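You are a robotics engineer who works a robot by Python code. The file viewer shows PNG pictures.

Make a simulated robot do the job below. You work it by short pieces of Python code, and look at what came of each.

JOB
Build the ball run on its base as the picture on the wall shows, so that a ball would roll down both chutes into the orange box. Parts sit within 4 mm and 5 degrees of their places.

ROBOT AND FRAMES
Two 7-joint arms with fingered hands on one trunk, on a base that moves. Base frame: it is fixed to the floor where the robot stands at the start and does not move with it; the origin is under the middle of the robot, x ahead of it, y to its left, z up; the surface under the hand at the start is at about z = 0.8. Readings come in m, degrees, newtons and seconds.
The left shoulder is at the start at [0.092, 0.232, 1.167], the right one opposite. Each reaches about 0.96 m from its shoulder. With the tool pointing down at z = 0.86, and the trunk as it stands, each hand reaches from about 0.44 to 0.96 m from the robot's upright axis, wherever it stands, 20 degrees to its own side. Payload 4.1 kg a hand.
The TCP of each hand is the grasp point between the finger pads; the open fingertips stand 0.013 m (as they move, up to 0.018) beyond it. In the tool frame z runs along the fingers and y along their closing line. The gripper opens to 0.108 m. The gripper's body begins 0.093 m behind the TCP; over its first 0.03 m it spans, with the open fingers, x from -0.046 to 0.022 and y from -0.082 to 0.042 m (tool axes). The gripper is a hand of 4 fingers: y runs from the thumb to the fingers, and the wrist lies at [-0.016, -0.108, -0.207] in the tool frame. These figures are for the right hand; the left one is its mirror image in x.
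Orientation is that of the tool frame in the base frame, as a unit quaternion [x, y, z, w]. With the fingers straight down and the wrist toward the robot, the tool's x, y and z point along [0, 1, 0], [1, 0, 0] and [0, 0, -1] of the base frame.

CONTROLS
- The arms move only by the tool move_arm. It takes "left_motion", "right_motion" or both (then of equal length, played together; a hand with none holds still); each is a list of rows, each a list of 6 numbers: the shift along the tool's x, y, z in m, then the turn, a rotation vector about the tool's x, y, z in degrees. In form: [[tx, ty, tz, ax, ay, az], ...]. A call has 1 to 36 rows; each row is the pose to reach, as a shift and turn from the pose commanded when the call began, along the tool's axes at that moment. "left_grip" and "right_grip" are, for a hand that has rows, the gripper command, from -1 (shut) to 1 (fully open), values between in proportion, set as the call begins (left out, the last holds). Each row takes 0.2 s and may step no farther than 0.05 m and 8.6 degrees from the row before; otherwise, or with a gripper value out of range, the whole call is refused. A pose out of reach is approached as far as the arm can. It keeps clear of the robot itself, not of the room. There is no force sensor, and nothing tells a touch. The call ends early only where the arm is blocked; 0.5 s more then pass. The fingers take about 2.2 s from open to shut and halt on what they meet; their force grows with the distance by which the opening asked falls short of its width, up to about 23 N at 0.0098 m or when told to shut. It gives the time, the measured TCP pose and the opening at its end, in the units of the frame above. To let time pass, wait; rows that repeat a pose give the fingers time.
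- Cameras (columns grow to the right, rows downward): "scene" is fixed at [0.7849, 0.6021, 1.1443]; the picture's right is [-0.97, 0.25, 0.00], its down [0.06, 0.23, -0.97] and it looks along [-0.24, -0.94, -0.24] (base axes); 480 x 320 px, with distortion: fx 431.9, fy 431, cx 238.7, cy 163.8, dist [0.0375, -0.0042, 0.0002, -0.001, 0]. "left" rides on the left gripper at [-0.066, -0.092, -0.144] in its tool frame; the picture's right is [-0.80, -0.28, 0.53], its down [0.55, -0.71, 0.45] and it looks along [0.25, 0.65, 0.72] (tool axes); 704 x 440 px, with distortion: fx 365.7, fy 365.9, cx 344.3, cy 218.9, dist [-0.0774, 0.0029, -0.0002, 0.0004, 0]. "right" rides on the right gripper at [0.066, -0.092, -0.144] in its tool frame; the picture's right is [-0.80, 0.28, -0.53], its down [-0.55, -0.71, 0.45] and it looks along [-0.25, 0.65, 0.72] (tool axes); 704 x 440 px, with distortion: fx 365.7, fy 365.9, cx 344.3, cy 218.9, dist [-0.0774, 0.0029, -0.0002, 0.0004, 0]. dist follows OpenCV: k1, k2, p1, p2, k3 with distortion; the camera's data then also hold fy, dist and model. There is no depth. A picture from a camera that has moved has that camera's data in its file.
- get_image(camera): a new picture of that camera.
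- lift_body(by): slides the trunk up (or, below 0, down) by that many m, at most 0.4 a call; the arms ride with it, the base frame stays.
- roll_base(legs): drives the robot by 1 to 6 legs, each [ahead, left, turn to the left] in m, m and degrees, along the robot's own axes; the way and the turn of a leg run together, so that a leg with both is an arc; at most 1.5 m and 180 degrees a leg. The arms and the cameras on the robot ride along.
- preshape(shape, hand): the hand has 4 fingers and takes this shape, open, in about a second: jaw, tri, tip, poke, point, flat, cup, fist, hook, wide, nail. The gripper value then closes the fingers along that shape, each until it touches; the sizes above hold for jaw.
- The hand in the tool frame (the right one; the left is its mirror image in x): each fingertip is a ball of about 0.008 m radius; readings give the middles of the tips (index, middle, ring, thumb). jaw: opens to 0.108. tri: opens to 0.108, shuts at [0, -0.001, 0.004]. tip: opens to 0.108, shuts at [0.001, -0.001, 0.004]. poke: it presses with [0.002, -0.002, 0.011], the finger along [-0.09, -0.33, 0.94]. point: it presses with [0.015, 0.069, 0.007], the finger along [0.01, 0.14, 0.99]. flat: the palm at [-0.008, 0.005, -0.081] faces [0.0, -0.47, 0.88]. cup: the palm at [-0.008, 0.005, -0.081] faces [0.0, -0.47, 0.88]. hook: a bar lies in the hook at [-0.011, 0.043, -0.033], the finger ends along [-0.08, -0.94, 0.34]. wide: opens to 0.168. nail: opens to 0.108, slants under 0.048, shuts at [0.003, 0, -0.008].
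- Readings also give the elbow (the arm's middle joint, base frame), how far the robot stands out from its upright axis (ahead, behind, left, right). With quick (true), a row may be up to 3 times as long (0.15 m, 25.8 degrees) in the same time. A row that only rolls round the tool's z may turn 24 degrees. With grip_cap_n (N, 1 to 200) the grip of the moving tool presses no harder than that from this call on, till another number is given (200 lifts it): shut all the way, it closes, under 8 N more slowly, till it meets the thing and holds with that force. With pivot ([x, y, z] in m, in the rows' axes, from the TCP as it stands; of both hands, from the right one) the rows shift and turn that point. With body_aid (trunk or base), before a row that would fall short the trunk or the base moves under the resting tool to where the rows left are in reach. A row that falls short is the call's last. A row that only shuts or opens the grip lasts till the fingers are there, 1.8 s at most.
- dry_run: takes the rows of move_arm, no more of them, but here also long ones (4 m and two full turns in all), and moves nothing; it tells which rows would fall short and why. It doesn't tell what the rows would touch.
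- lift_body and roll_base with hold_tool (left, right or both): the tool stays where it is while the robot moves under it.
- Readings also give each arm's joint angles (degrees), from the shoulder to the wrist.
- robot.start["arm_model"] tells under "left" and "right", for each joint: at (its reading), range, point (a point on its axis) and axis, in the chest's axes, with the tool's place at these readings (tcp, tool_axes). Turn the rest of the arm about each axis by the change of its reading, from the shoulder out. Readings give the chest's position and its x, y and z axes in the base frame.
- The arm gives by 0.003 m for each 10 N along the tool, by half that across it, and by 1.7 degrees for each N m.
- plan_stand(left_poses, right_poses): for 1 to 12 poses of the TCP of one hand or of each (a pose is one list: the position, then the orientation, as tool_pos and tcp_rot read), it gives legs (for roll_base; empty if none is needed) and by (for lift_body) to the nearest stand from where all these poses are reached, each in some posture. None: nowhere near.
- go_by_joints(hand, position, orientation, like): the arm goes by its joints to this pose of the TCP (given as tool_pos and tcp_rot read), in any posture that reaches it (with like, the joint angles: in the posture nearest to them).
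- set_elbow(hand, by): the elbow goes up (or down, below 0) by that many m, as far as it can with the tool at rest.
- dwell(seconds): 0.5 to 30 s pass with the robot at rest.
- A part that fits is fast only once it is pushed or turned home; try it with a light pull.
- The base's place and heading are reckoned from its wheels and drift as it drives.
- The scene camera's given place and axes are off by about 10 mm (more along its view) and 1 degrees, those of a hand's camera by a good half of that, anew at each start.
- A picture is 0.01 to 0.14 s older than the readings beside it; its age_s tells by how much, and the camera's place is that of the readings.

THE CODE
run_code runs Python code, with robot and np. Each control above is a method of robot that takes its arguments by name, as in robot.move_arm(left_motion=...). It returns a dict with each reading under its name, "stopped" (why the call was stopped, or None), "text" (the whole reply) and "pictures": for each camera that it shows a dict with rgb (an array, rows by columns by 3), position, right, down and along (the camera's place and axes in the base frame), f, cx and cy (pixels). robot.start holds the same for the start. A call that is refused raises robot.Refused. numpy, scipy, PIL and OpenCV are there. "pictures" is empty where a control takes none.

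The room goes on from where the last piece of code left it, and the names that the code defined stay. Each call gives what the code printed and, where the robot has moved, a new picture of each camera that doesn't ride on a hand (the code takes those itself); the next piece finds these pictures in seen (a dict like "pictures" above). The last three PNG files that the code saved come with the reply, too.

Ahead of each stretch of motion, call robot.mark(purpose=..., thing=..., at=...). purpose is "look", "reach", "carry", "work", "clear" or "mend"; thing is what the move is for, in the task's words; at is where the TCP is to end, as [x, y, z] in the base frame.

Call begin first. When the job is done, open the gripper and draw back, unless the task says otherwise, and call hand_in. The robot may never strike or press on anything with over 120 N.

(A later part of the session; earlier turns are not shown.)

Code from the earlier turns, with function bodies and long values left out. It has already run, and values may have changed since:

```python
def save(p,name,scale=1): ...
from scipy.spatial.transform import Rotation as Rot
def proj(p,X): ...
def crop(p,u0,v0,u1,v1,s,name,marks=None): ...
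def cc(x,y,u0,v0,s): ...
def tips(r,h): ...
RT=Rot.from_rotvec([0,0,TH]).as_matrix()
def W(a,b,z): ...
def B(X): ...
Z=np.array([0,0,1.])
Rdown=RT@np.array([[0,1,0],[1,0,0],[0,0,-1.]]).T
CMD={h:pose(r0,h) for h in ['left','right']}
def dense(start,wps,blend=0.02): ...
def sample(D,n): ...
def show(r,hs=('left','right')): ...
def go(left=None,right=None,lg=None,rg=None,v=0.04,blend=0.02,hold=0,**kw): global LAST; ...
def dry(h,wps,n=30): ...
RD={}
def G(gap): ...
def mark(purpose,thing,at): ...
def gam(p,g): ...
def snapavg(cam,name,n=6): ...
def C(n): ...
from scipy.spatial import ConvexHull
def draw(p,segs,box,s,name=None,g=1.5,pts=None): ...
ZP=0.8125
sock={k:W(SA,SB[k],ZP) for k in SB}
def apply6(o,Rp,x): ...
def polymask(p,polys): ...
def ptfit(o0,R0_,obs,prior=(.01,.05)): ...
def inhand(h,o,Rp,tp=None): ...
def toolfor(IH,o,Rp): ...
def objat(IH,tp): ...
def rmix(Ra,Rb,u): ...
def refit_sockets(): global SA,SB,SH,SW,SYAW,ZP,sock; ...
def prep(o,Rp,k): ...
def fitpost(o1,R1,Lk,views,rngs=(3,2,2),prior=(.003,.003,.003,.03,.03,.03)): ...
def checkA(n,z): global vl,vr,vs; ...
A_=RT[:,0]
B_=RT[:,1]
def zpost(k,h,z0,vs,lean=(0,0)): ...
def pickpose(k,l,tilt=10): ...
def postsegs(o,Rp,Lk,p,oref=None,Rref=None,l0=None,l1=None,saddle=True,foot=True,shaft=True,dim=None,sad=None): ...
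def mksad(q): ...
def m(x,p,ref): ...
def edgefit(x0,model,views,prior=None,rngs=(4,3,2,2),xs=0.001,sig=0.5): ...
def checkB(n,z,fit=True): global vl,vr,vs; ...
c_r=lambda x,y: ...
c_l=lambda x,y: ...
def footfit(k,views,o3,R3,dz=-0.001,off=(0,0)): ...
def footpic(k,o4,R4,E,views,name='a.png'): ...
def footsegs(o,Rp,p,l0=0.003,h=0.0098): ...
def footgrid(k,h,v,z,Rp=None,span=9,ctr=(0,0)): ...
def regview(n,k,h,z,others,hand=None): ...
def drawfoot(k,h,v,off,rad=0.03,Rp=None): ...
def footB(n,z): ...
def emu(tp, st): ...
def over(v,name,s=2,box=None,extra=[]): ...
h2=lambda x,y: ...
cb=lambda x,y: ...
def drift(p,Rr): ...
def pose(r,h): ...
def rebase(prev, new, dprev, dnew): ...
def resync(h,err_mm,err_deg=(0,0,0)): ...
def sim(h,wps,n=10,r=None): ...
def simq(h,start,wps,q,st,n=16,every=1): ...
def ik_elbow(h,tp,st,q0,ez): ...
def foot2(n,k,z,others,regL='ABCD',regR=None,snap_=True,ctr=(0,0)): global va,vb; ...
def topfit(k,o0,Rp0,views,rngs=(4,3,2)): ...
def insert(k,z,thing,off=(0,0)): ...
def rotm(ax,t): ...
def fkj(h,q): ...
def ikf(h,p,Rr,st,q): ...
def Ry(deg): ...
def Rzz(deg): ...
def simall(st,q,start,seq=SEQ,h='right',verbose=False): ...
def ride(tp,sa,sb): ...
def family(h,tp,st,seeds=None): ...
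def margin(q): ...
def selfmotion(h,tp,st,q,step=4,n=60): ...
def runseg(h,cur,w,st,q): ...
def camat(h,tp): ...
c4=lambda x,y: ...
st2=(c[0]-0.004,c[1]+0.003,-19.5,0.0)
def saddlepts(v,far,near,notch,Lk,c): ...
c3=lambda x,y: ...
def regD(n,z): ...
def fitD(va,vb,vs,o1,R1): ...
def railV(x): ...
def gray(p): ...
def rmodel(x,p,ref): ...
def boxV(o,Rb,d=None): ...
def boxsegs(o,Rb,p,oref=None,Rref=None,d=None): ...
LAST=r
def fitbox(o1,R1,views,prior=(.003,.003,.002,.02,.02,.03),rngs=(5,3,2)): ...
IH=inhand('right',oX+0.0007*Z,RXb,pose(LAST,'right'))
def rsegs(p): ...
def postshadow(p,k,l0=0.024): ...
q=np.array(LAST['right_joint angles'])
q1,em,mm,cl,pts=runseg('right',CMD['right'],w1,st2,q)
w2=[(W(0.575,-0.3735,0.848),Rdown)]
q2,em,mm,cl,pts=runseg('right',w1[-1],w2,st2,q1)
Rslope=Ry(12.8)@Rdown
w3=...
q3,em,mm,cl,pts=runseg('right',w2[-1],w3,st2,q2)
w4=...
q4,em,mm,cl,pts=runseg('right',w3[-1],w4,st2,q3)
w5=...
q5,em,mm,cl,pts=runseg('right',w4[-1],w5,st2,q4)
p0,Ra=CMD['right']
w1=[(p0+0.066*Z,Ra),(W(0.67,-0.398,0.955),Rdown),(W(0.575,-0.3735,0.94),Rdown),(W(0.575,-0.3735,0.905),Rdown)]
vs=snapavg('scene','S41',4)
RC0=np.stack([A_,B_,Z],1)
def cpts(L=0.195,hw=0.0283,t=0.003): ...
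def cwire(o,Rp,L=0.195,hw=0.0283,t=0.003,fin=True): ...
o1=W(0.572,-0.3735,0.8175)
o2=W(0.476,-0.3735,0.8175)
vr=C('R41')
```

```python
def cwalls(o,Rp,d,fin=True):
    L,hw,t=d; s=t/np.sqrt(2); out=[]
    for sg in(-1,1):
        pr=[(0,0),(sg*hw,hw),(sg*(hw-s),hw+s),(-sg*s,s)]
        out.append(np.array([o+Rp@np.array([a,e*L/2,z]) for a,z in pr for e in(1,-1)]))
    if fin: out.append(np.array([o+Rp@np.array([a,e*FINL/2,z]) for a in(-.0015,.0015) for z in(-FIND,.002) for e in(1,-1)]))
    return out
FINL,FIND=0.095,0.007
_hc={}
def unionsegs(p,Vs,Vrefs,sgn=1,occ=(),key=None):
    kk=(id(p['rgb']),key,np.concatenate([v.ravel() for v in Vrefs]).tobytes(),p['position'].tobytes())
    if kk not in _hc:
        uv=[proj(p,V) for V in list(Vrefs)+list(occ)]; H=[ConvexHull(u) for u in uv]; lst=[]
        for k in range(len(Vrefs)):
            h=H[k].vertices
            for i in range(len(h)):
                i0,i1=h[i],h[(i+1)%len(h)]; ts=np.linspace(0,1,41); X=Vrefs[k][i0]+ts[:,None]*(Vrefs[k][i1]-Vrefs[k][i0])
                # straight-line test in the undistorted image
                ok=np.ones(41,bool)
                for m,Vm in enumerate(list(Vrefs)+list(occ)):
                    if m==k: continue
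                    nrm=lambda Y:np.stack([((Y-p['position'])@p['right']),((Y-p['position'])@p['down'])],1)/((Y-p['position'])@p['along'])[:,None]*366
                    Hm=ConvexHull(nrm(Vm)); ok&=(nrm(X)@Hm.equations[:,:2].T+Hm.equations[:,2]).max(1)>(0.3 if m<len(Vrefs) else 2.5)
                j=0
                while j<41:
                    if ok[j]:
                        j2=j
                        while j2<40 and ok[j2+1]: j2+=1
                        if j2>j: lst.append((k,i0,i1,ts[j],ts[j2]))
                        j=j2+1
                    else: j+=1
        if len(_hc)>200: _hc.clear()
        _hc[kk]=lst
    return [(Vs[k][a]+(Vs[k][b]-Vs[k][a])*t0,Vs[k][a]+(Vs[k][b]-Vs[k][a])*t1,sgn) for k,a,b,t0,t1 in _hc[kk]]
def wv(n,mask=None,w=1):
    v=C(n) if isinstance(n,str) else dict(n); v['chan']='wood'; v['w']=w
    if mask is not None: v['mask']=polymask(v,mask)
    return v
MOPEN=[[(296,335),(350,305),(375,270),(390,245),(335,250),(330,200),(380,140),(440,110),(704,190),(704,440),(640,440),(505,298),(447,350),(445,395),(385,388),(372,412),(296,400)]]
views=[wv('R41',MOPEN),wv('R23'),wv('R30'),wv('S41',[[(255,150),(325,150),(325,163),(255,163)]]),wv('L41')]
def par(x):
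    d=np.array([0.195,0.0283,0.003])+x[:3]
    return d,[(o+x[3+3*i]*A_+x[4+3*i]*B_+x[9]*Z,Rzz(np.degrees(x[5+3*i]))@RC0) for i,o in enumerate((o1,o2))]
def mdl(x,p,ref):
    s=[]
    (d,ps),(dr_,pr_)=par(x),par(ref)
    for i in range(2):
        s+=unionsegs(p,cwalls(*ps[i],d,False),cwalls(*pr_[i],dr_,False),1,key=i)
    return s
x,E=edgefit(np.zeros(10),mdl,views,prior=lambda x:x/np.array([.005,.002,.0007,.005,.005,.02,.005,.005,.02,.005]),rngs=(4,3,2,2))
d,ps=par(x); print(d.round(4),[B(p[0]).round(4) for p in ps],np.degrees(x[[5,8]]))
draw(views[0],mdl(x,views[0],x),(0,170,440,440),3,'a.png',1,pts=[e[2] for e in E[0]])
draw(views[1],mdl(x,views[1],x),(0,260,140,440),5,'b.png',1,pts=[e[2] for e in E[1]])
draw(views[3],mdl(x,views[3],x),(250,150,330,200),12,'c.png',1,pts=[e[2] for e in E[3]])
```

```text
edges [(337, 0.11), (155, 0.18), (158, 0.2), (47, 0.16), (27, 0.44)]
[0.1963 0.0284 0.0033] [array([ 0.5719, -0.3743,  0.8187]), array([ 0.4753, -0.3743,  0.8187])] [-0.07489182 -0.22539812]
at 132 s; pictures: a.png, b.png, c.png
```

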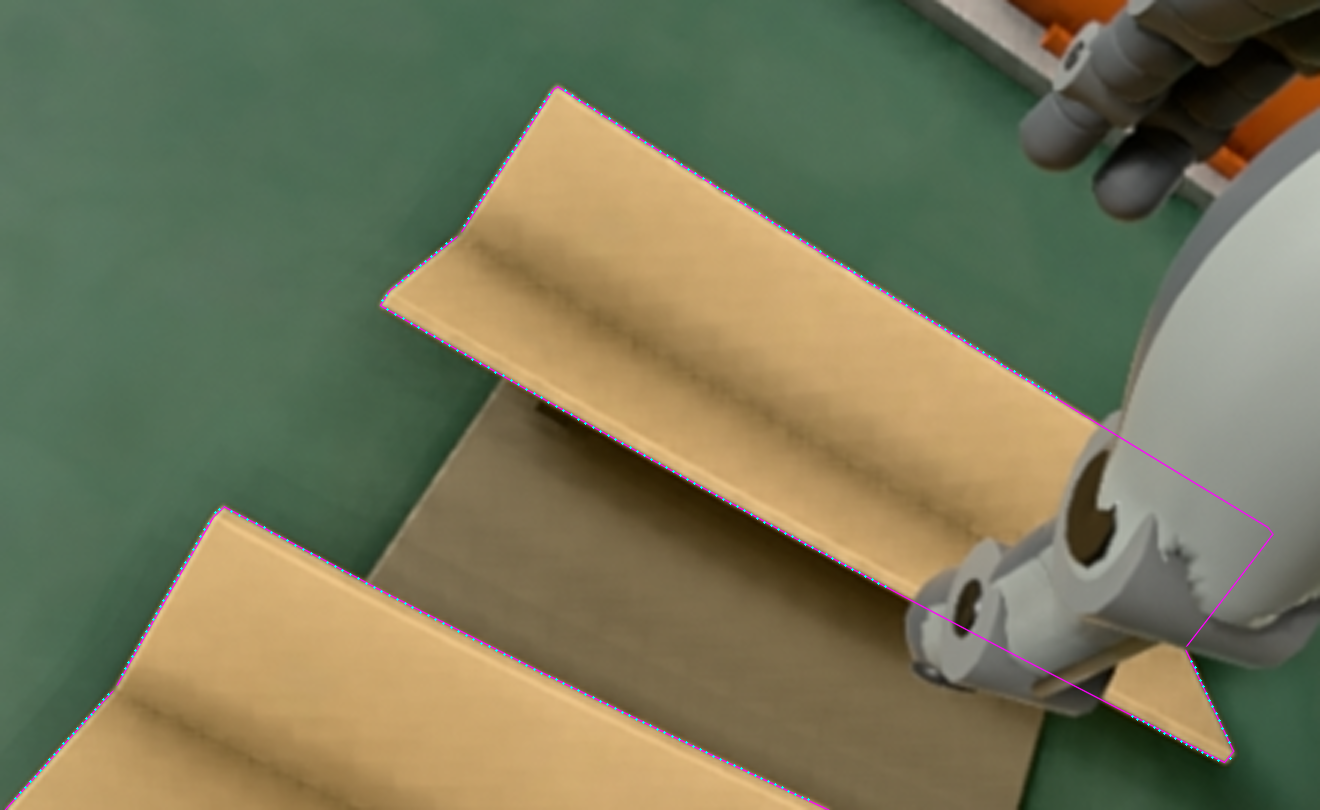

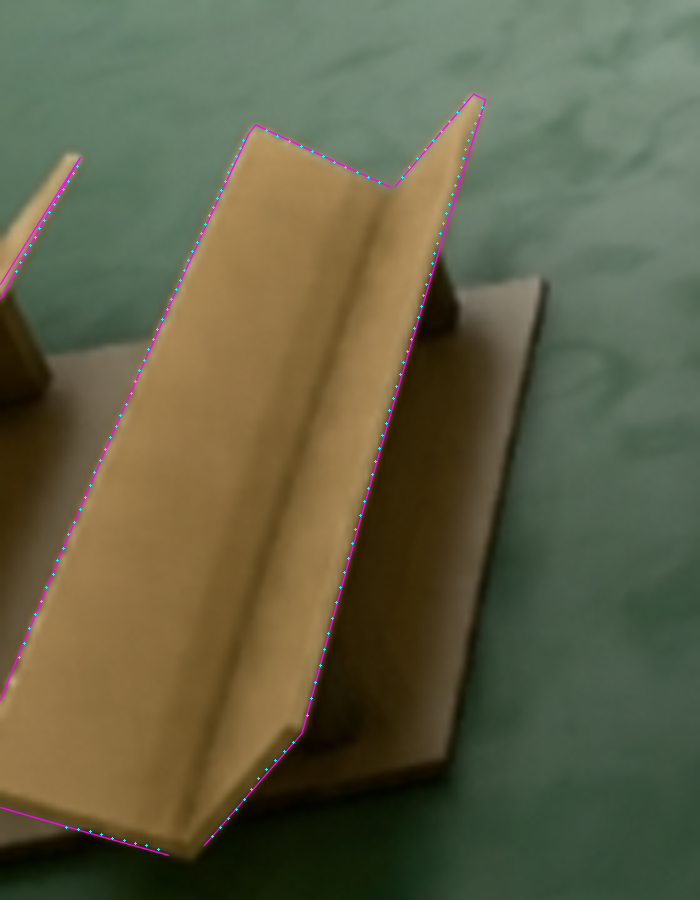

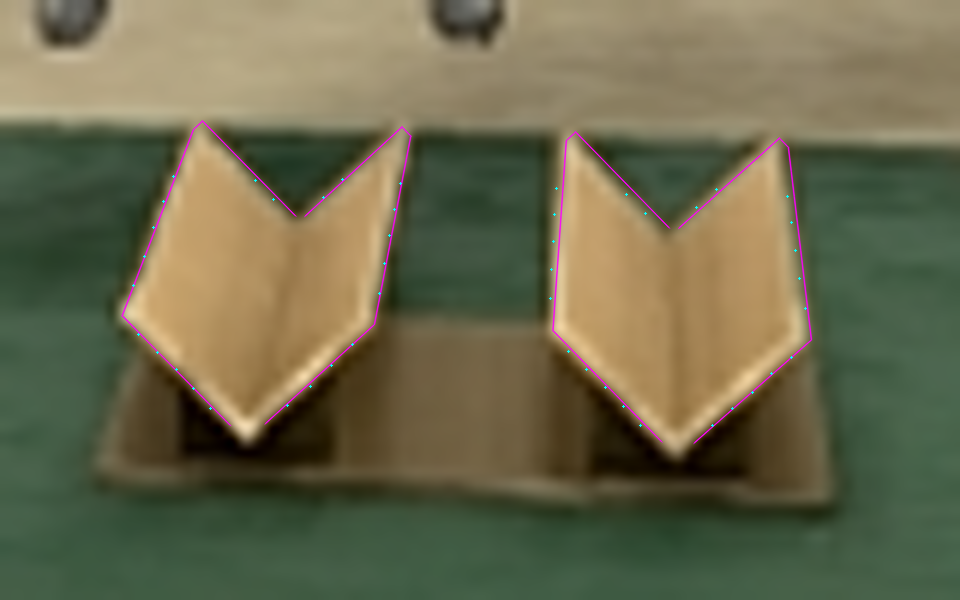

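```python
CD=d.copy(); CH1,CH2=ps
tgt=W(0.574,-0.3728,0.8495)
mark('reach','lower chute',tgt)
r=go(right=[(tgt,Rdown)],v=0.03)
print(B(tips(r,'right')).round(4))
vs=snapavg('scene','S42',4); vr=snapavg('right','R42',4)
draw(vr,cwire(*CH1,*CD),(0,100,704,440),2,'c.png',1); crop(vs,240,130,330,200,12,'a.png')
```

```text
t 133.4 stopped: None
right at [ 0.5724 -0.3711  0.8499] err mm [-1.6  1.7  0.4] deg [ 0.25  0.38 -0.28] gap 0.0793 q [53.2, 82.7, -75.6, 125.5, 36.6, -55.0, 80.1] elb [ 0.23 -0.63  1.15]
[[ 0.6186 -0.3618  0.8461]
 [ 0.6188 -0.3812  0.8449]
 [ 0.5651 -0.3989  0.9095]
 [ 0.5254 -0.3759  0.8477]]
at 133 s; pictures: scene, c.png, a.png
```

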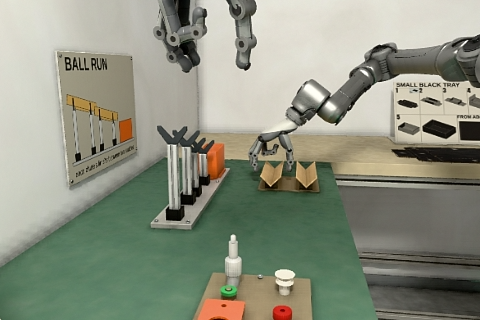

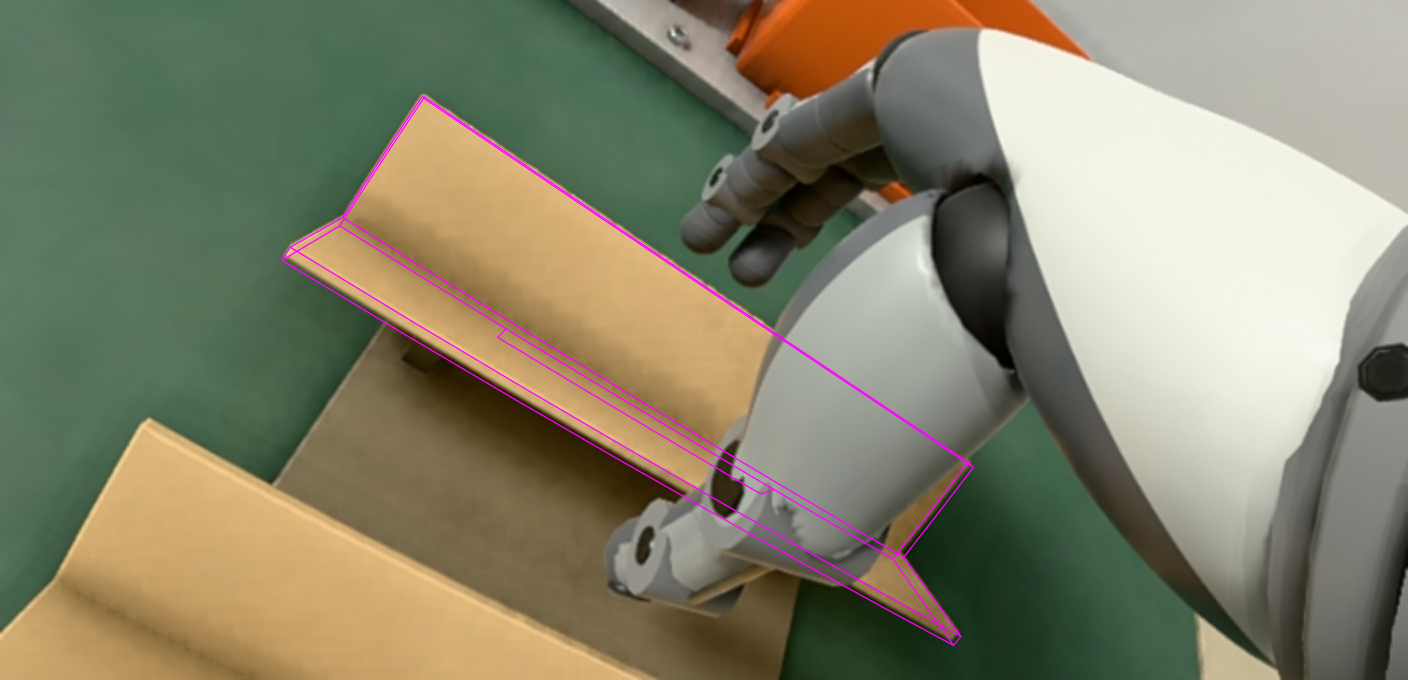

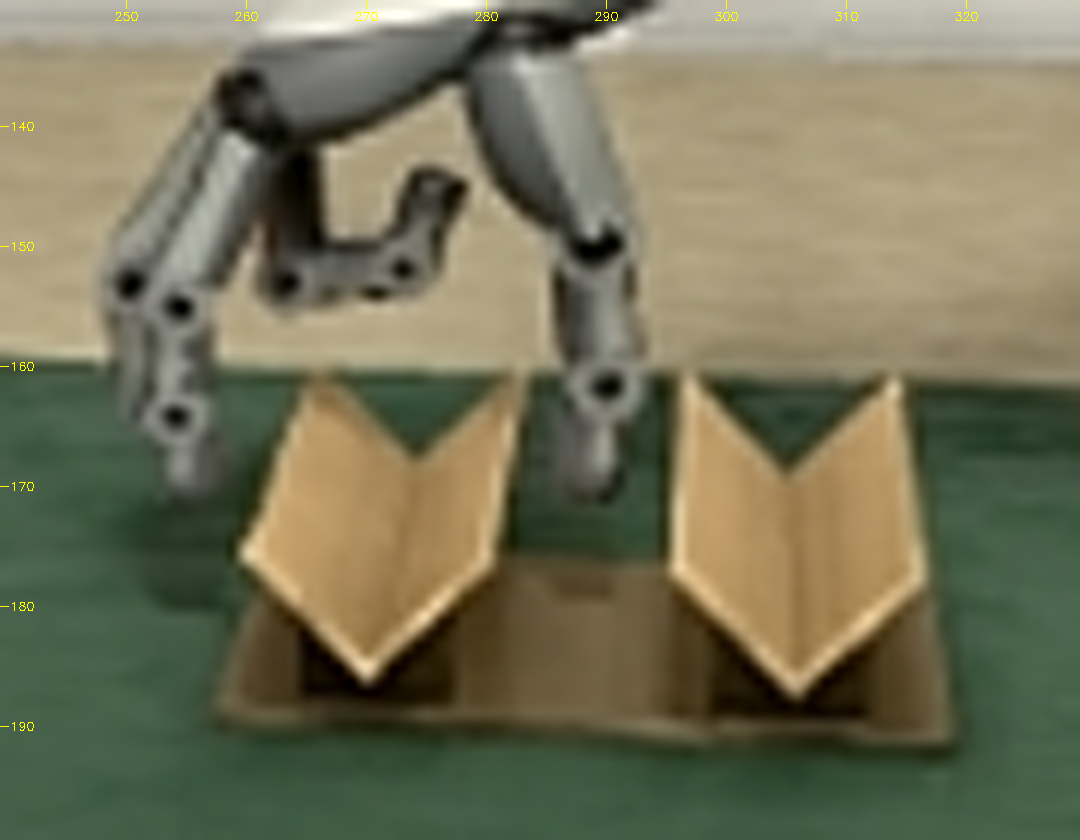

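```python
tgt=W(0.5745,-0.3740,0.8465)
mark('reach','lower chute',tgt)
r=go(right=[(tgt,Rdown)],v=0.03)
r=robot.move_arm(right_motion=[[0]*6]*3,right_grip=-1,grip_cap_n=6); LAST=r; show(r,['right'])
print(r['right_fingertips']); print(B(tips(r,'right')).round(4))
vs=snapavg('scene','S43',4); vr=snapavg('right','R43',4)
draw(vr,cwire(*CH1,*CD),(0,100,704,440),2,'c.png',1); crop(vs,240,130,330,200,12,'a.png')
```

```text
t 134.1 stopped: None
right at [ 0.5737 -0.3733  0.8462] err mm [-0.8  0.7 -0.3] deg [ 0.25  0.38 -0.28] gap 0.0793 q [53.0, 82.6, -75.6, 125.1, 36.4, -54.8, 80.0] elb [ 0.24 -0.63  1.15]
t 136.2 stopped: None
right at [ 0.5735 -0.3732  0.8463] err mm [-1.   0.8 -0.2] deg [ 0.25  0.38 -0.28] gap 0.0448 q [53.0, 82.6, -75.6, 125.1, 36.4, -54.8, 80.0] elb [ 0.24 -0.63  1.15]
[[0.009, 0.0244, 0.0047], [-0.0092, 0.0257, 0.0029], [-0.0269, -0.0082, -0.0644], [-0.0031, -0.0333, 0.0026]]
[[ 0.5979 -0.3643  0.8415]
 [ 0.5991 -0.3825  0.8432]
 [ 0.5656 -0.4003  0.9106]
 [ 0.5402 -0.3761  0.8439]]
at 136 s; pictures: scene, c.png, a.png
```

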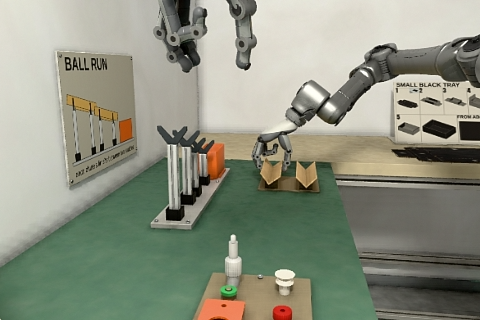

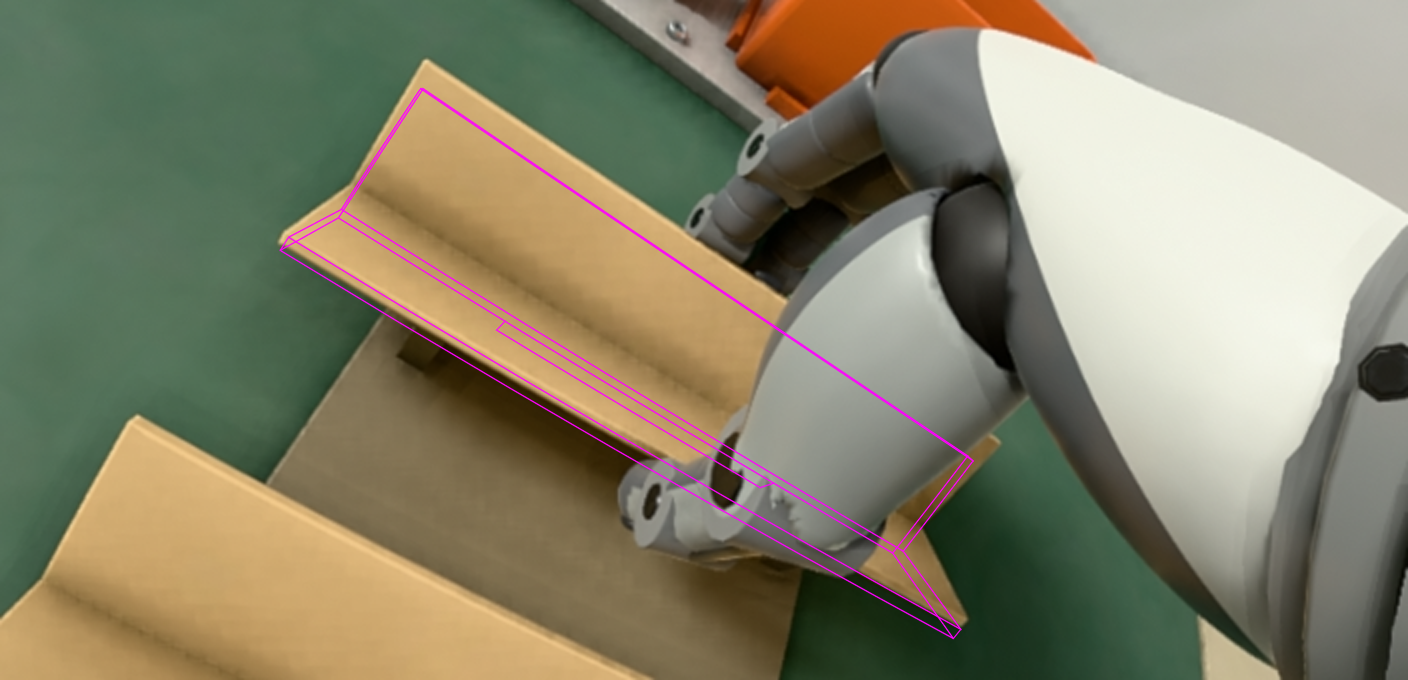

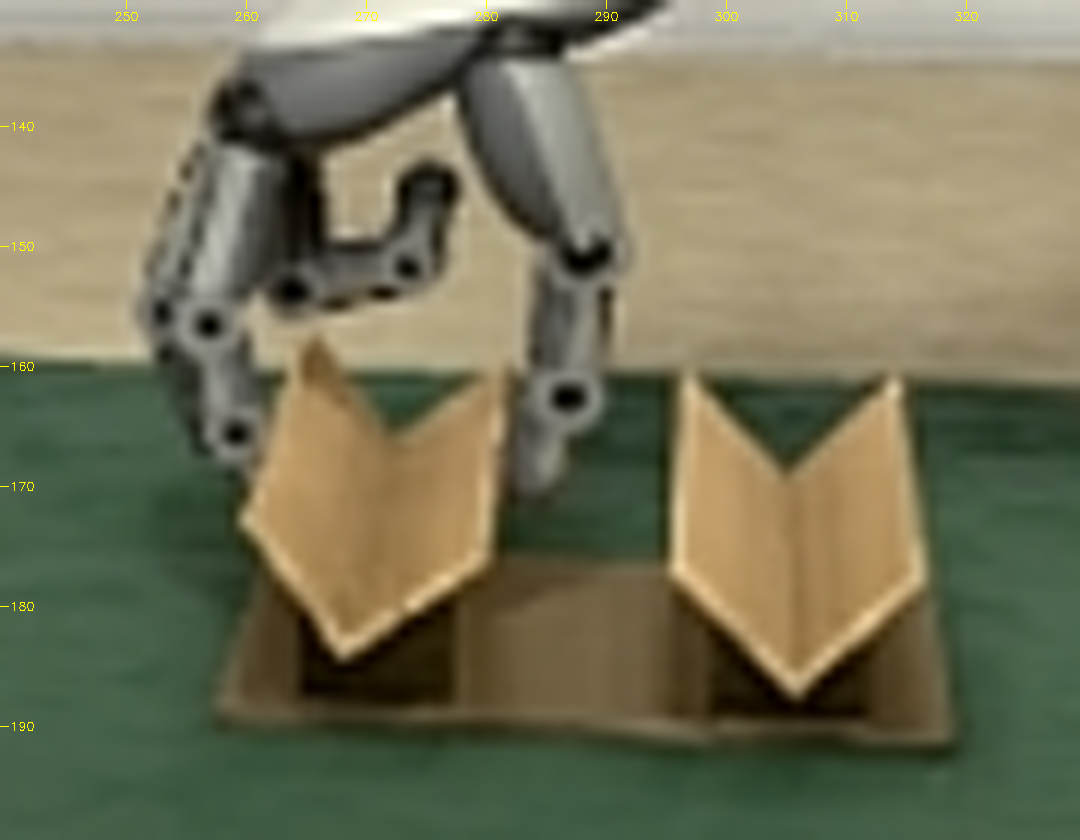

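```python
MCH=[[(305,335),(345,322),(375,280),(390,255),(340,232),(335,200),(370,150),(440,110),(704,190),(704,440),(640,440),(512,300),(447,358),(440,378),(425,392),(365,392),(305,380)]]
def fitch(o,Rp,views,prior=(.01,.1),rngs=(5,3,2,2),occ=None,fin=False):
    def m(x,p,ref): return unionsegs(p,cwalls(*apply6(o,Rp,x),CD,fin),cwalls(*apply6(o,Rp,ref),CD,fin),1,occ=p.get('occ',()))
    x,E=edgefit(np.zeros(6),m,views,prior=lambda x:x/np.repeat(prior,3),rngs=rngs)
    return apply6(o,Rp,x),E
def cang(Rp): return np.degrees(Rot.from_matrix(RT.T@Rp).as_rotvec()).round(2)
P=cpts(*CD); vr=wv('R43',MCH); vs=wv('S43',[[(245,130),(325,130),(325,165),(245,165)]],0.7)
obs=[(vr,P['ftL'],(427/2-.5,60/2+100-.5)),(vr,P['noL'],(279/2-.5,243/2+100-.5)),(vr,P['inL'],(351/2-.5,186/2+100-.5)),(vr,P['ntR'],(968/2-.5,620/2+100-.5)),(vr,P['ftR'],(996/2-.5,435/2+100-.5)),
     (vs,P['apexL'],cc(345,660,240,130,12)),(vs,P['foL'],cc(240,520,240,130,12))]
oc,Rc=ptfit(*CH1,obs,prior=(.01,.3))
(oc,Rc),E=fitch(oc,Rc,[vr,vs],rngs=(3,2,2))
print(B(oc).round(4),cang(Rc))
IH=inhand('right',oc,Rc,pose(RD['R43'],'right')); print(IH[0].round(4))
T=tips(RD['R43'],'right'); print('tips in chute',((T-oc)@Rc*1e3).round(1))
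draw(vr,cwire(oc,Rc,*CD),(0,100,704,440),2,'c.png',1,pts=[e[2] for e in E[0]]); draw(vs,cwire(oc,Rc,*CD),(240,130,330,200),12,'a.png',1,pts=[e[2] for e in E[1]])
r=robot.get_image(camera='right'); print(r['clock'],r['right_fingertips'],r['right_finger_gap'])
```

```text
pt res [-1.3  0.6  0.6 -0.2 -0.3 -0.6  0.2 -2.8  0.7  3.4  0.1 -0.5  0.1 -0.6]
edges [(243, 0.08), (16, 0.21)]
[ 0.5782 -0.3731  0.8258] [-0.79 -9.82  0.42]
Traceback (most recent call last):
  File "code103", line 13, in <module>
    IH=inhand('right',oc,Rc,pose(RD['R43'],'right')); print(IH[0].round(4))
                            ~~~~^^^^^^^^^^^^^^^^^^^
  File "code57", line 14, in pose
    def pose(r,h): return drift(np.array(r[h+'_tool_pos']),Rot.from_quat(r[h+'_tcp_rot']).as_matrix())
                                         ~^^^^^^^^^^^^^^^
KeyError: 'right_tool_pos'
at 136 s; pictures: none, as the robot has not moved
```

```python
IH=inhand('right',oc,Rc,pose(LAST,'right')); print(IH[0].round(4))
T=tips(LAST,'right'); print('tips in chute',((T-oc)@Rc*1e3).round(1))
draw(vr,cwire(oc,Rc,*CD),(0,100,704,440),2,'c.png',1,pts=[e[2] for e in E[0]]); draw(vs,cwire(oc,Rc,*CD),(240,130,330,200),12,'a.png',1,pts=[e[2] for e in E[1]])
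v2=snapavg('right','R44',4); print(np.abs(v2['rgb'].astype(int)-vr['rgb']).max(), RD['R44']['text'][-100:])
crop(gam(v2,1.6),290,170,410,400,5,'b.png')
```

```text
[-0.      0.0048  0.0205]
tips in chute [[ 22.2   8.5  12.2]
 [ 23.6  -9.7  13.5]
 [  1.9 -28.3  85.4]
 [-34.4  -3.   24.3]]
10 taken
at 136 s; pictures: c.png, a.png, b.png
```

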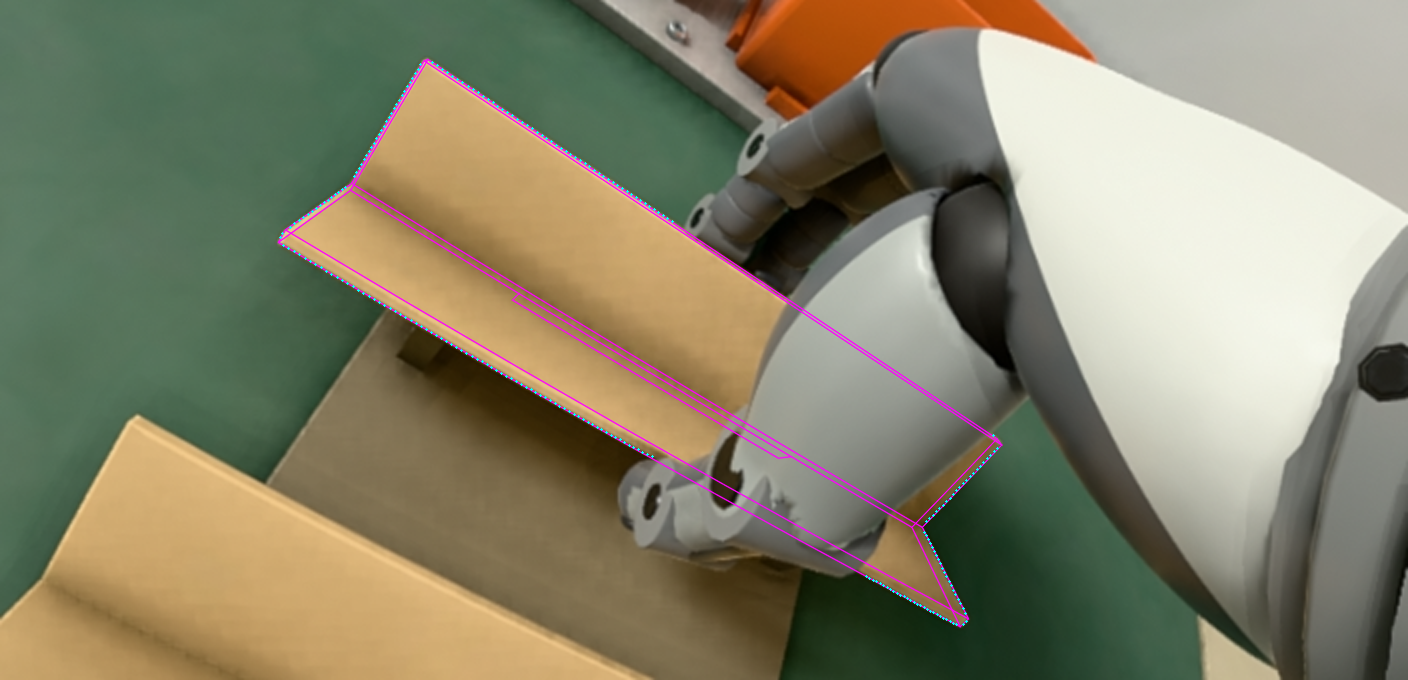

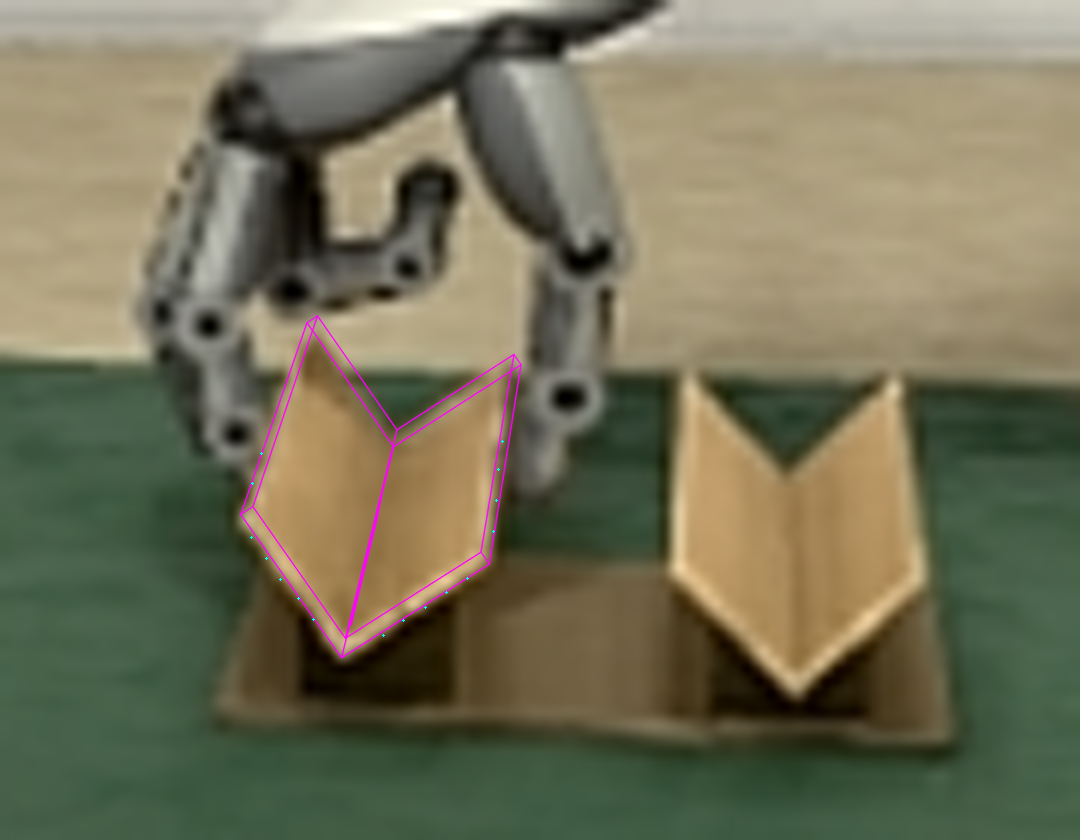

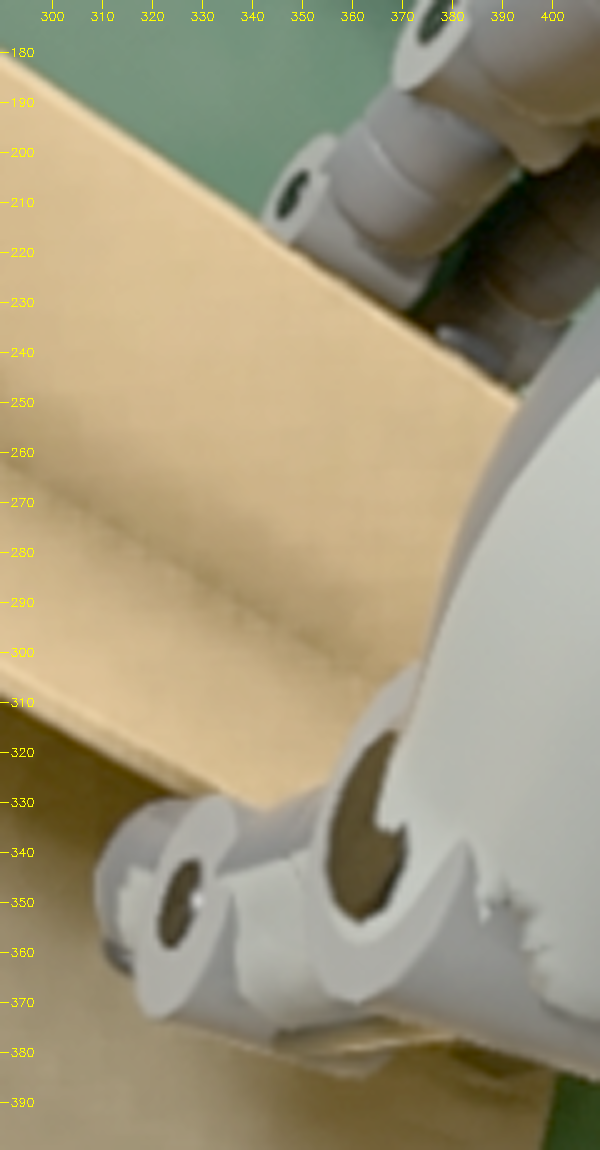

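```python
IH0=IH
tgt=CMD['right'][0]+0.06*Z
mark('carry','lower chute',W(.764,-.2565,.955))
r=go(right=[(tgt,Rdown)],v=0.03)
print(r['right_fingertips'])
snapavg('scene','S45',4); snapavg('right','R45',4)
vr=wv('R45',MCH); vs=wv('S45',None,0.5)
(oc,Rc),E=fitch(*objat(IH,pose(r,'right')),[vr],rngs=(6,4,2,2))
print(B(oc).round(4),cang(Rc)); IH=inhand('right',oc,Rc,pose(r,'right')); print(IH[0].round(4),np.degrees(Rot.from_matrix(IH0[1].T@IH[1]).as_rotvec()).round(2))
draw(vr,cwire(oc,Rc,*CD),(0,100,704,440),2,'c.png',1,pts=[e[2] for e in E[0]]); draw(vs,cwire(oc,Rc,*CD),(240,110,330,180),12,'a.png',1)
```

```text
t 137.7 stopped: None
right at [ 0.5739 -0.3732  0.9065] err mm [-0.6  0.8 -0. ] deg [ 0.25  0.38 -0.28] gap 0.0404 q [58.5, 86.3, -72.7, 128.4, 45.8, -58.0, 76.2] elb [ 0.23 -0.63  1.18]
[[0.0096, 0.0248, 0.0037], [-0.0092, 0.0245, 0.0037], [-0.0277, -0.0049, -0.0713], [-0.0032, -0.0328, 0.0026]]
edges [(245, 0.15)]
[ 0.5797 -0.3746  0.8844] [ -1.25 -10.65   1.  ]
[-0.0015  0.006   0.0221] [-0.4  -0.83  0.61]
at 138 s; pictures: scene, c.png, a.png
```

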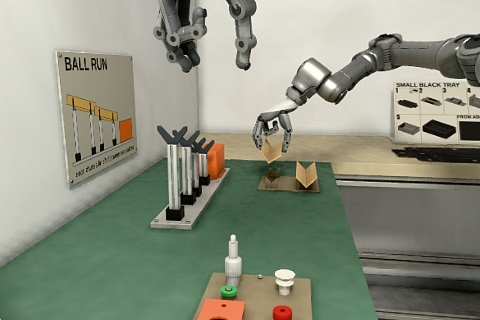

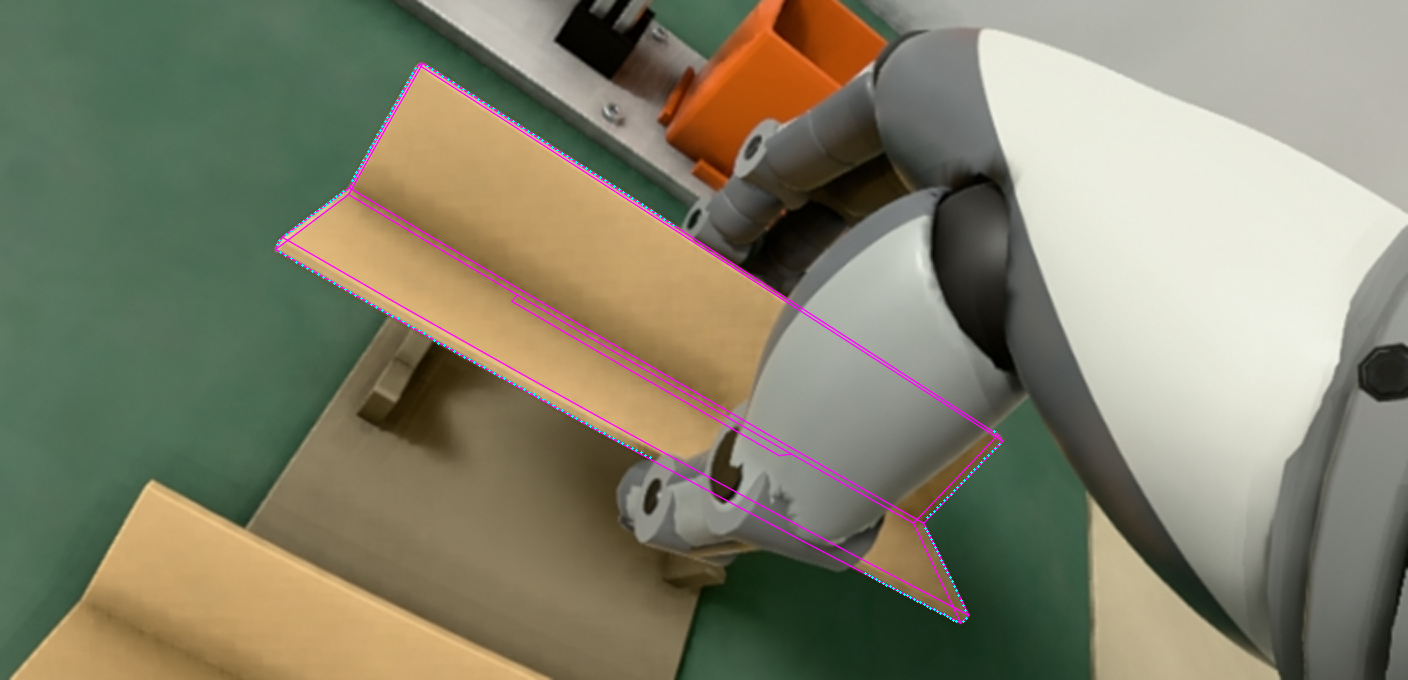

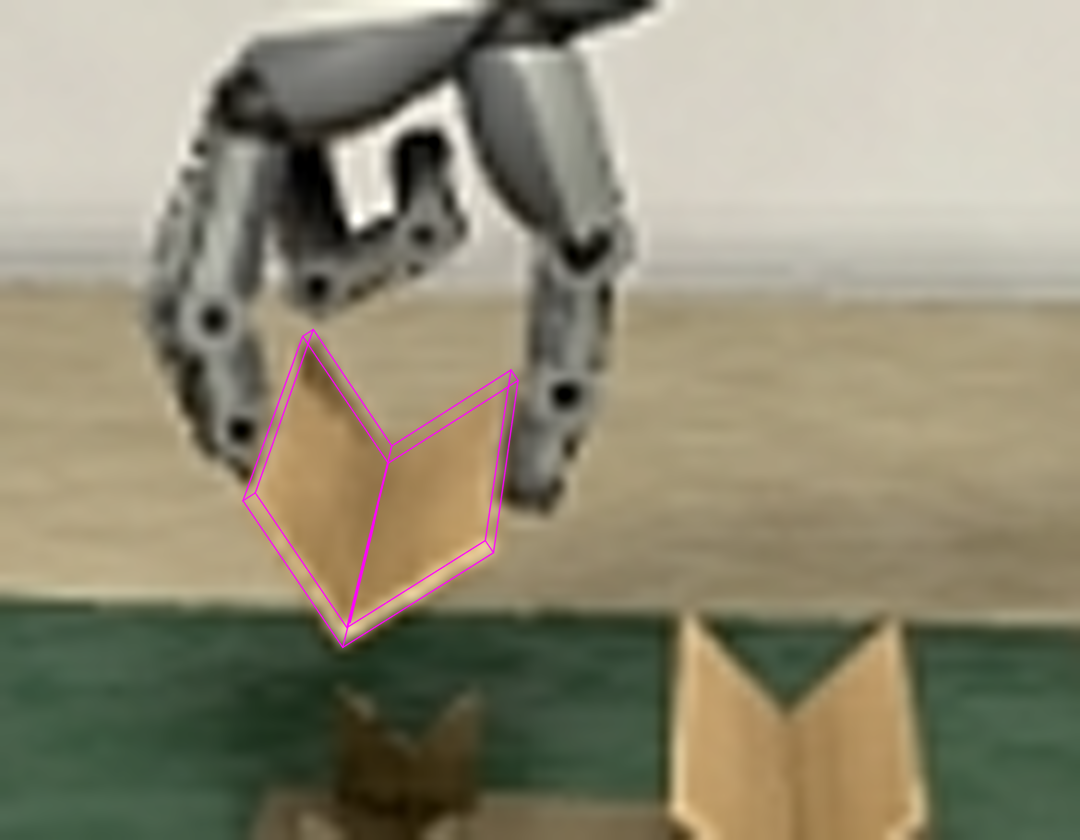

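```python
RCH=Rzz(np.degrees(SYAW))@Ry(12.8)@RC0
print({k:B(np.array([*sock[k][:2],0])).round(4) if len(sock[k])<3 else B(sock[k]).round(4) for k in 'ABCD'})
OL=W(0.7640,-0.2504,ZP+0.1135); OU=W(0.7637,-0.0755,ZP+0.1663)
tp,tR=toolfor(IH,OL,RCH); print(B(tp).round(4),B(tR.T).round(3))
q=np.array(LAST['right_joint angles'])
cur=CMD['right']
w=[(W(0.60,-0.355,0.965),rmix(Rdown,tR,.25)),(tp+0.06*Z-0.06*A_-0.02*B_,tR),(tp+0.06*Z,tR),(tp+0.022*Z,tR)]
q1,em,mm,cl,pts=runseg('right',cur,w,st2,q); print(q1.round(),em,mm,cl,B(pts[3]).round(3))
q2,em,mm,cl,pts=runseg('right',w[-1],[(tp,tR)],st2,q1); print(q2.round(),em,mm,cl,B(pts[3]).round(3))
dry('right',w+[(tp,tR)])
print([ (j['range']) for j in robot.start['arm_model']['right']['joints']] if 'joints' in robot.start['arm_model']['right'] else robot.start['arm_model']['right'])
# clearance of the chute against posts along the way
```

```text
{'A': array([ 0.7636, -0.0199,  0.8114]), 'B': array([ 0.7639, -0.1293,  0.8114]), 'C': array([ 0.764 , -0.194 ,  0.8114]), 'D': array([ 0.7642, -0.3044,  0.8114])}
[ 0.7624 -0.2545  0.9474] [[ 0.023  0.969  0.244]
 [ 0.981  0.025 -0.191]
 [-0.192  0.244 -0.951]]
[ 78.  56. -70.  81.  82. -62.  51.] 2.128540309043192e-05 16.844216060735377 0.27934906780571545 [ 0.391 -0.483  1.172]
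[ 76.  55. -70.  81.  81. -61.  51.] 3.185916938885924e-05 52.761708389362305 0.3109400227138256 [ 0.391 -0.484  1.161]
every row is in reach
right fingertips at the last pose, as now bent (base frame): [[0.632, -0.529, 0.941], [0.624, -0.545, 0.936], [0.596, -0.573, 1.009], [0.574, -0.52, 0.95]]
{'at': [39.42, 136.0, -43.81, 131.82, 107.38, -34.8, 25.45], 'range': [[-66.0, 170.0], [-23.0, 147.0], [-147.0, 147.0], [2.0, 144.0], [-164.0, 164.0], [-115.0, 115.0], [-172.0, 172.0]], 'point': [[0.0663, -0.1637, 0.0008], [0.0801, -0.2358, 0.0057], [0.0447, -0.3192, 0.0763], [-0.0081, -0.5239, 0.244], [0.1004, -0.5219, 0.2244], [0.3264, -0.5259, 0.1649], [0.3597, -0.526, 0.1211]], 'axis': [[-0.001, -0.9548, 0.2972], [-0.7705, -0.1887, -0.6088], [-0.3081, -0.726, 0.6149], [0.1308, 0.6079, 0.7832], [0.9077, 0.2443, -0.3412], [0.3415, -0.9026, 0.2622], [0.6062, -0.0017, -0.7953]], 'slides': [False, False, False, False, False, False, False], 'tcp': [0.4357, -0.5101, -0.0415], 'tool_axes': [[0.0003, 1.0, -0.0018], [1.0, -0.0003, 0.0055], [0.0055, -0.0018, -1.0]]}
at 138 s; pictures: scene
```

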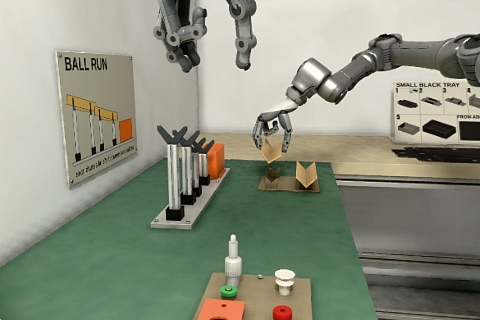

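```python
from scipy.spatial import cKDTree
LENS=dict(A=.165,B=.140,C=.113,D=.088)
def chutecloud():
    L,hw,t=CD; ys=np.linspace(-L/2,L/2,66); pts=[]
    for a in np.linspace(-hw,hw,21):
        for dz in(0,t*1.41):
            pts+=[(a,y,min(abs(a)+dz,hw+.002)) for y in ys]
    pts+=[(0,y,z) for y in np.linspace(-FINL/2,FINL/2,33) for z in(-FIND,-FIND/2)]
    return np.array(pts)
CCL=chutecloud()
def postcloud(k):
    s=B(sock[k]); pts=[]
    for a in np.linspace(-.026,.026,27):
        pts+=[(a,y,LENS[k]+.012+abs(a)) for y in(-.004,0,.004)]
    pts+=[(sg*.0315,y,LENS[k]+.033) for sg in(1,-1) for y in(-.004,.004)]
    pts+=[(a,y,z) for a in(-.01,0,.01) for y in(-.01,0,.01) for z in np.arange(0,LENS[k]+.001,.004)]
    return np.array([W(*(s+p)) for p in pts])
OBS={k:cKDTree(postcloud(k)) for k in 'ABCD'}
OBS['box']=cKDTree(np.array([W(a,b,z) for a in np.linspace(.735,.793,15) for b in np.linspace(-.487,-.357,30) for z in(.896,.88,.86)]))
def clearance(IH,cur,w,blend=0.02,n=24,obs=None):
    obs=OBS if obs is None else obs
    for tp_ in sample(dense(cur,w,blend),n):
        o,Rp=objat(IH,tp_); X=o+CCL@Rp.T
        print(B(o).round(3),{k:round(T_.query(X)[0].min()*1e3) for k,T_ in obs.items()})
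clearance(IH,cur,w,0.015,18)
o,Rp=OL,RCH; X=o+CCL@Rp.T; print({k:round(T_.query(X)[0].min()*1e3,1) for k,T_ in OBS.items()})
```

```text
[ 0.582 -0.374  0.888] {'A': 288, 'B': 203, 'C': 156, 'D': 130, 'box': 132}
[ 0.586 -0.371  0.898] {'A': 283, 'B': 194, 'C': 148, 'D': 125, 'box': 129}
[ 0.593 -0.365  0.915] {'A': 274, 'B': 181, 'C': 136, 'D': 118, 'box': 127}
[ 0.601 -0.358  0.931] {'A': 264, 'B': 169, 'C': 126, 'D': 114, 'box': 126}
[ 0.611 -0.349  0.943] {'A': 250, 'B': 155, 'C': 115, 'D': 108, 'box': 123}
[ 0.625 -0.338  0.951] {'A': 235, 'B': 138, 'C': 101, 'D': 99, 'box': 115}
[ 0.639 -0.326  0.957] {'A': 219, 'B': 121, 'C': 87, 'D': 89, 'box': 105}
[ 0.653 -0.314  0.963] {'A': 204, 'B': 105, 'C': 76, 'D': 81, 'box': 97}
[ 0.667 -0.302  0.969] {'A': 190, 'B': 91, 'C': 68, 'D': 71, 'box': 88}
[ 0.681 -0.29   0.975] {'A': 176, 'B': 77, 'C': 61, 'D': 60, 'box': 81}
[ 0.696 -0.278  0.981] {'A': 163, 'B': 63, 'C': 54, 'D': 50, 'box': 75}
[ 0.712 -0.269  0.984] {'A': 151, 'B': 50, 'C': 43, 'D': 40, 'box': 70}
[ 0.73  -0.262  0.985] {'A': 142, 'B': 38, 'C': 32, 'D': 31, 'box': 67}
[ 0.747 -0.256  0.984] {'A': 134, 'B': 33, 'C': 29, 'D': 31, 'box': 66}
[ 0.76  -0.252  0.977] {'A': 129, 'B': 32, 'C': 29, 'D': 31, 'box': 60}
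[ 0.764 -0.251  0.962] {'A': 125, 'B': 26, 'C': 21, 'D': 24, 'box': 46}
[ 0.764 -0.25   0.951] {'A': 125, 'B': 22, 'C': 14, 'D': 16, 'box': 35}
[ 0.764 -0.25   0.947] {'A': 125, 'B': 22, 'C': 11, 'D': 14, 'box': 31}
{'A': np.float64(124.8), 'B': np.float64(15.4), 'C': np.float64(0.7), 'D': np.float64(0.7), 'box': np.float64(13.0)}
at 138 s; pictures: none, as the robot has not moved
```

```python
mark('carry','lower chute',tp)
r=go(right=w,blend=0.015,v=0.03)
print(r['right_fingertips'])
snapavg('scene','S46',4); snapavg('right','R46',4); snapavg('left','L46',4)
vr=wv('R46',MCH); vs=wv('S46',None,0.5); vl=wv('L46')
IH1=IH
(oc,Rc),E=fitch(*objat(IH,pose(r,'right')),[vr],rngs=(6,4,2,2))
print(B(oc).round(4),cang(Rc)); IH=inhand('right',oc,Rc,pose(r,'right')); print(IH[0].round(4),np.degrees(Rot.from_matrix(IH1[1].T@IH[1]).as_rotvec()).round(2))
draw(vr,cwire(oc,Rc,*CD),(0,0,704,440),2,'c.png',1,pts=[e[2] for e in E[0]]); draw(vs,cwire(oc,Rc,*CD),(145,95,245,175),11,'a.png',1); draw(vl,cwire(oc,Rc,*CD),(500,0,680,150),7,'b.png',1.3)
```

```text
t 140.9 stopped: None
right at [ 0.7619 -0.2519  0.9706] err mm [-0.5  2.6  1.2] deg [-0.12  0.34 -0.17] gap 0.0397 q [77.7, 55.8, -68.5, 81.6, 81.1, -63.5, 51.9] elb [ 0.39 -0.49  1.17]
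[[0.0096, 0.0248, 0.0037], [-0.0092, 0.0245, 0.0037], [-0.0277, -0.0049, -0.0713], [-0.0032, -0.0328, 0.0026]]
edges [(222, 0.12)]
[ 0.7638 -0.248   0.9474] [11.76  0.08  0.47]
[-0.0018  0.0066  0.0226] [-0.93 -0.19  0.57]
at 141 s; pictures: scene, c.png, a.png, b.png
```

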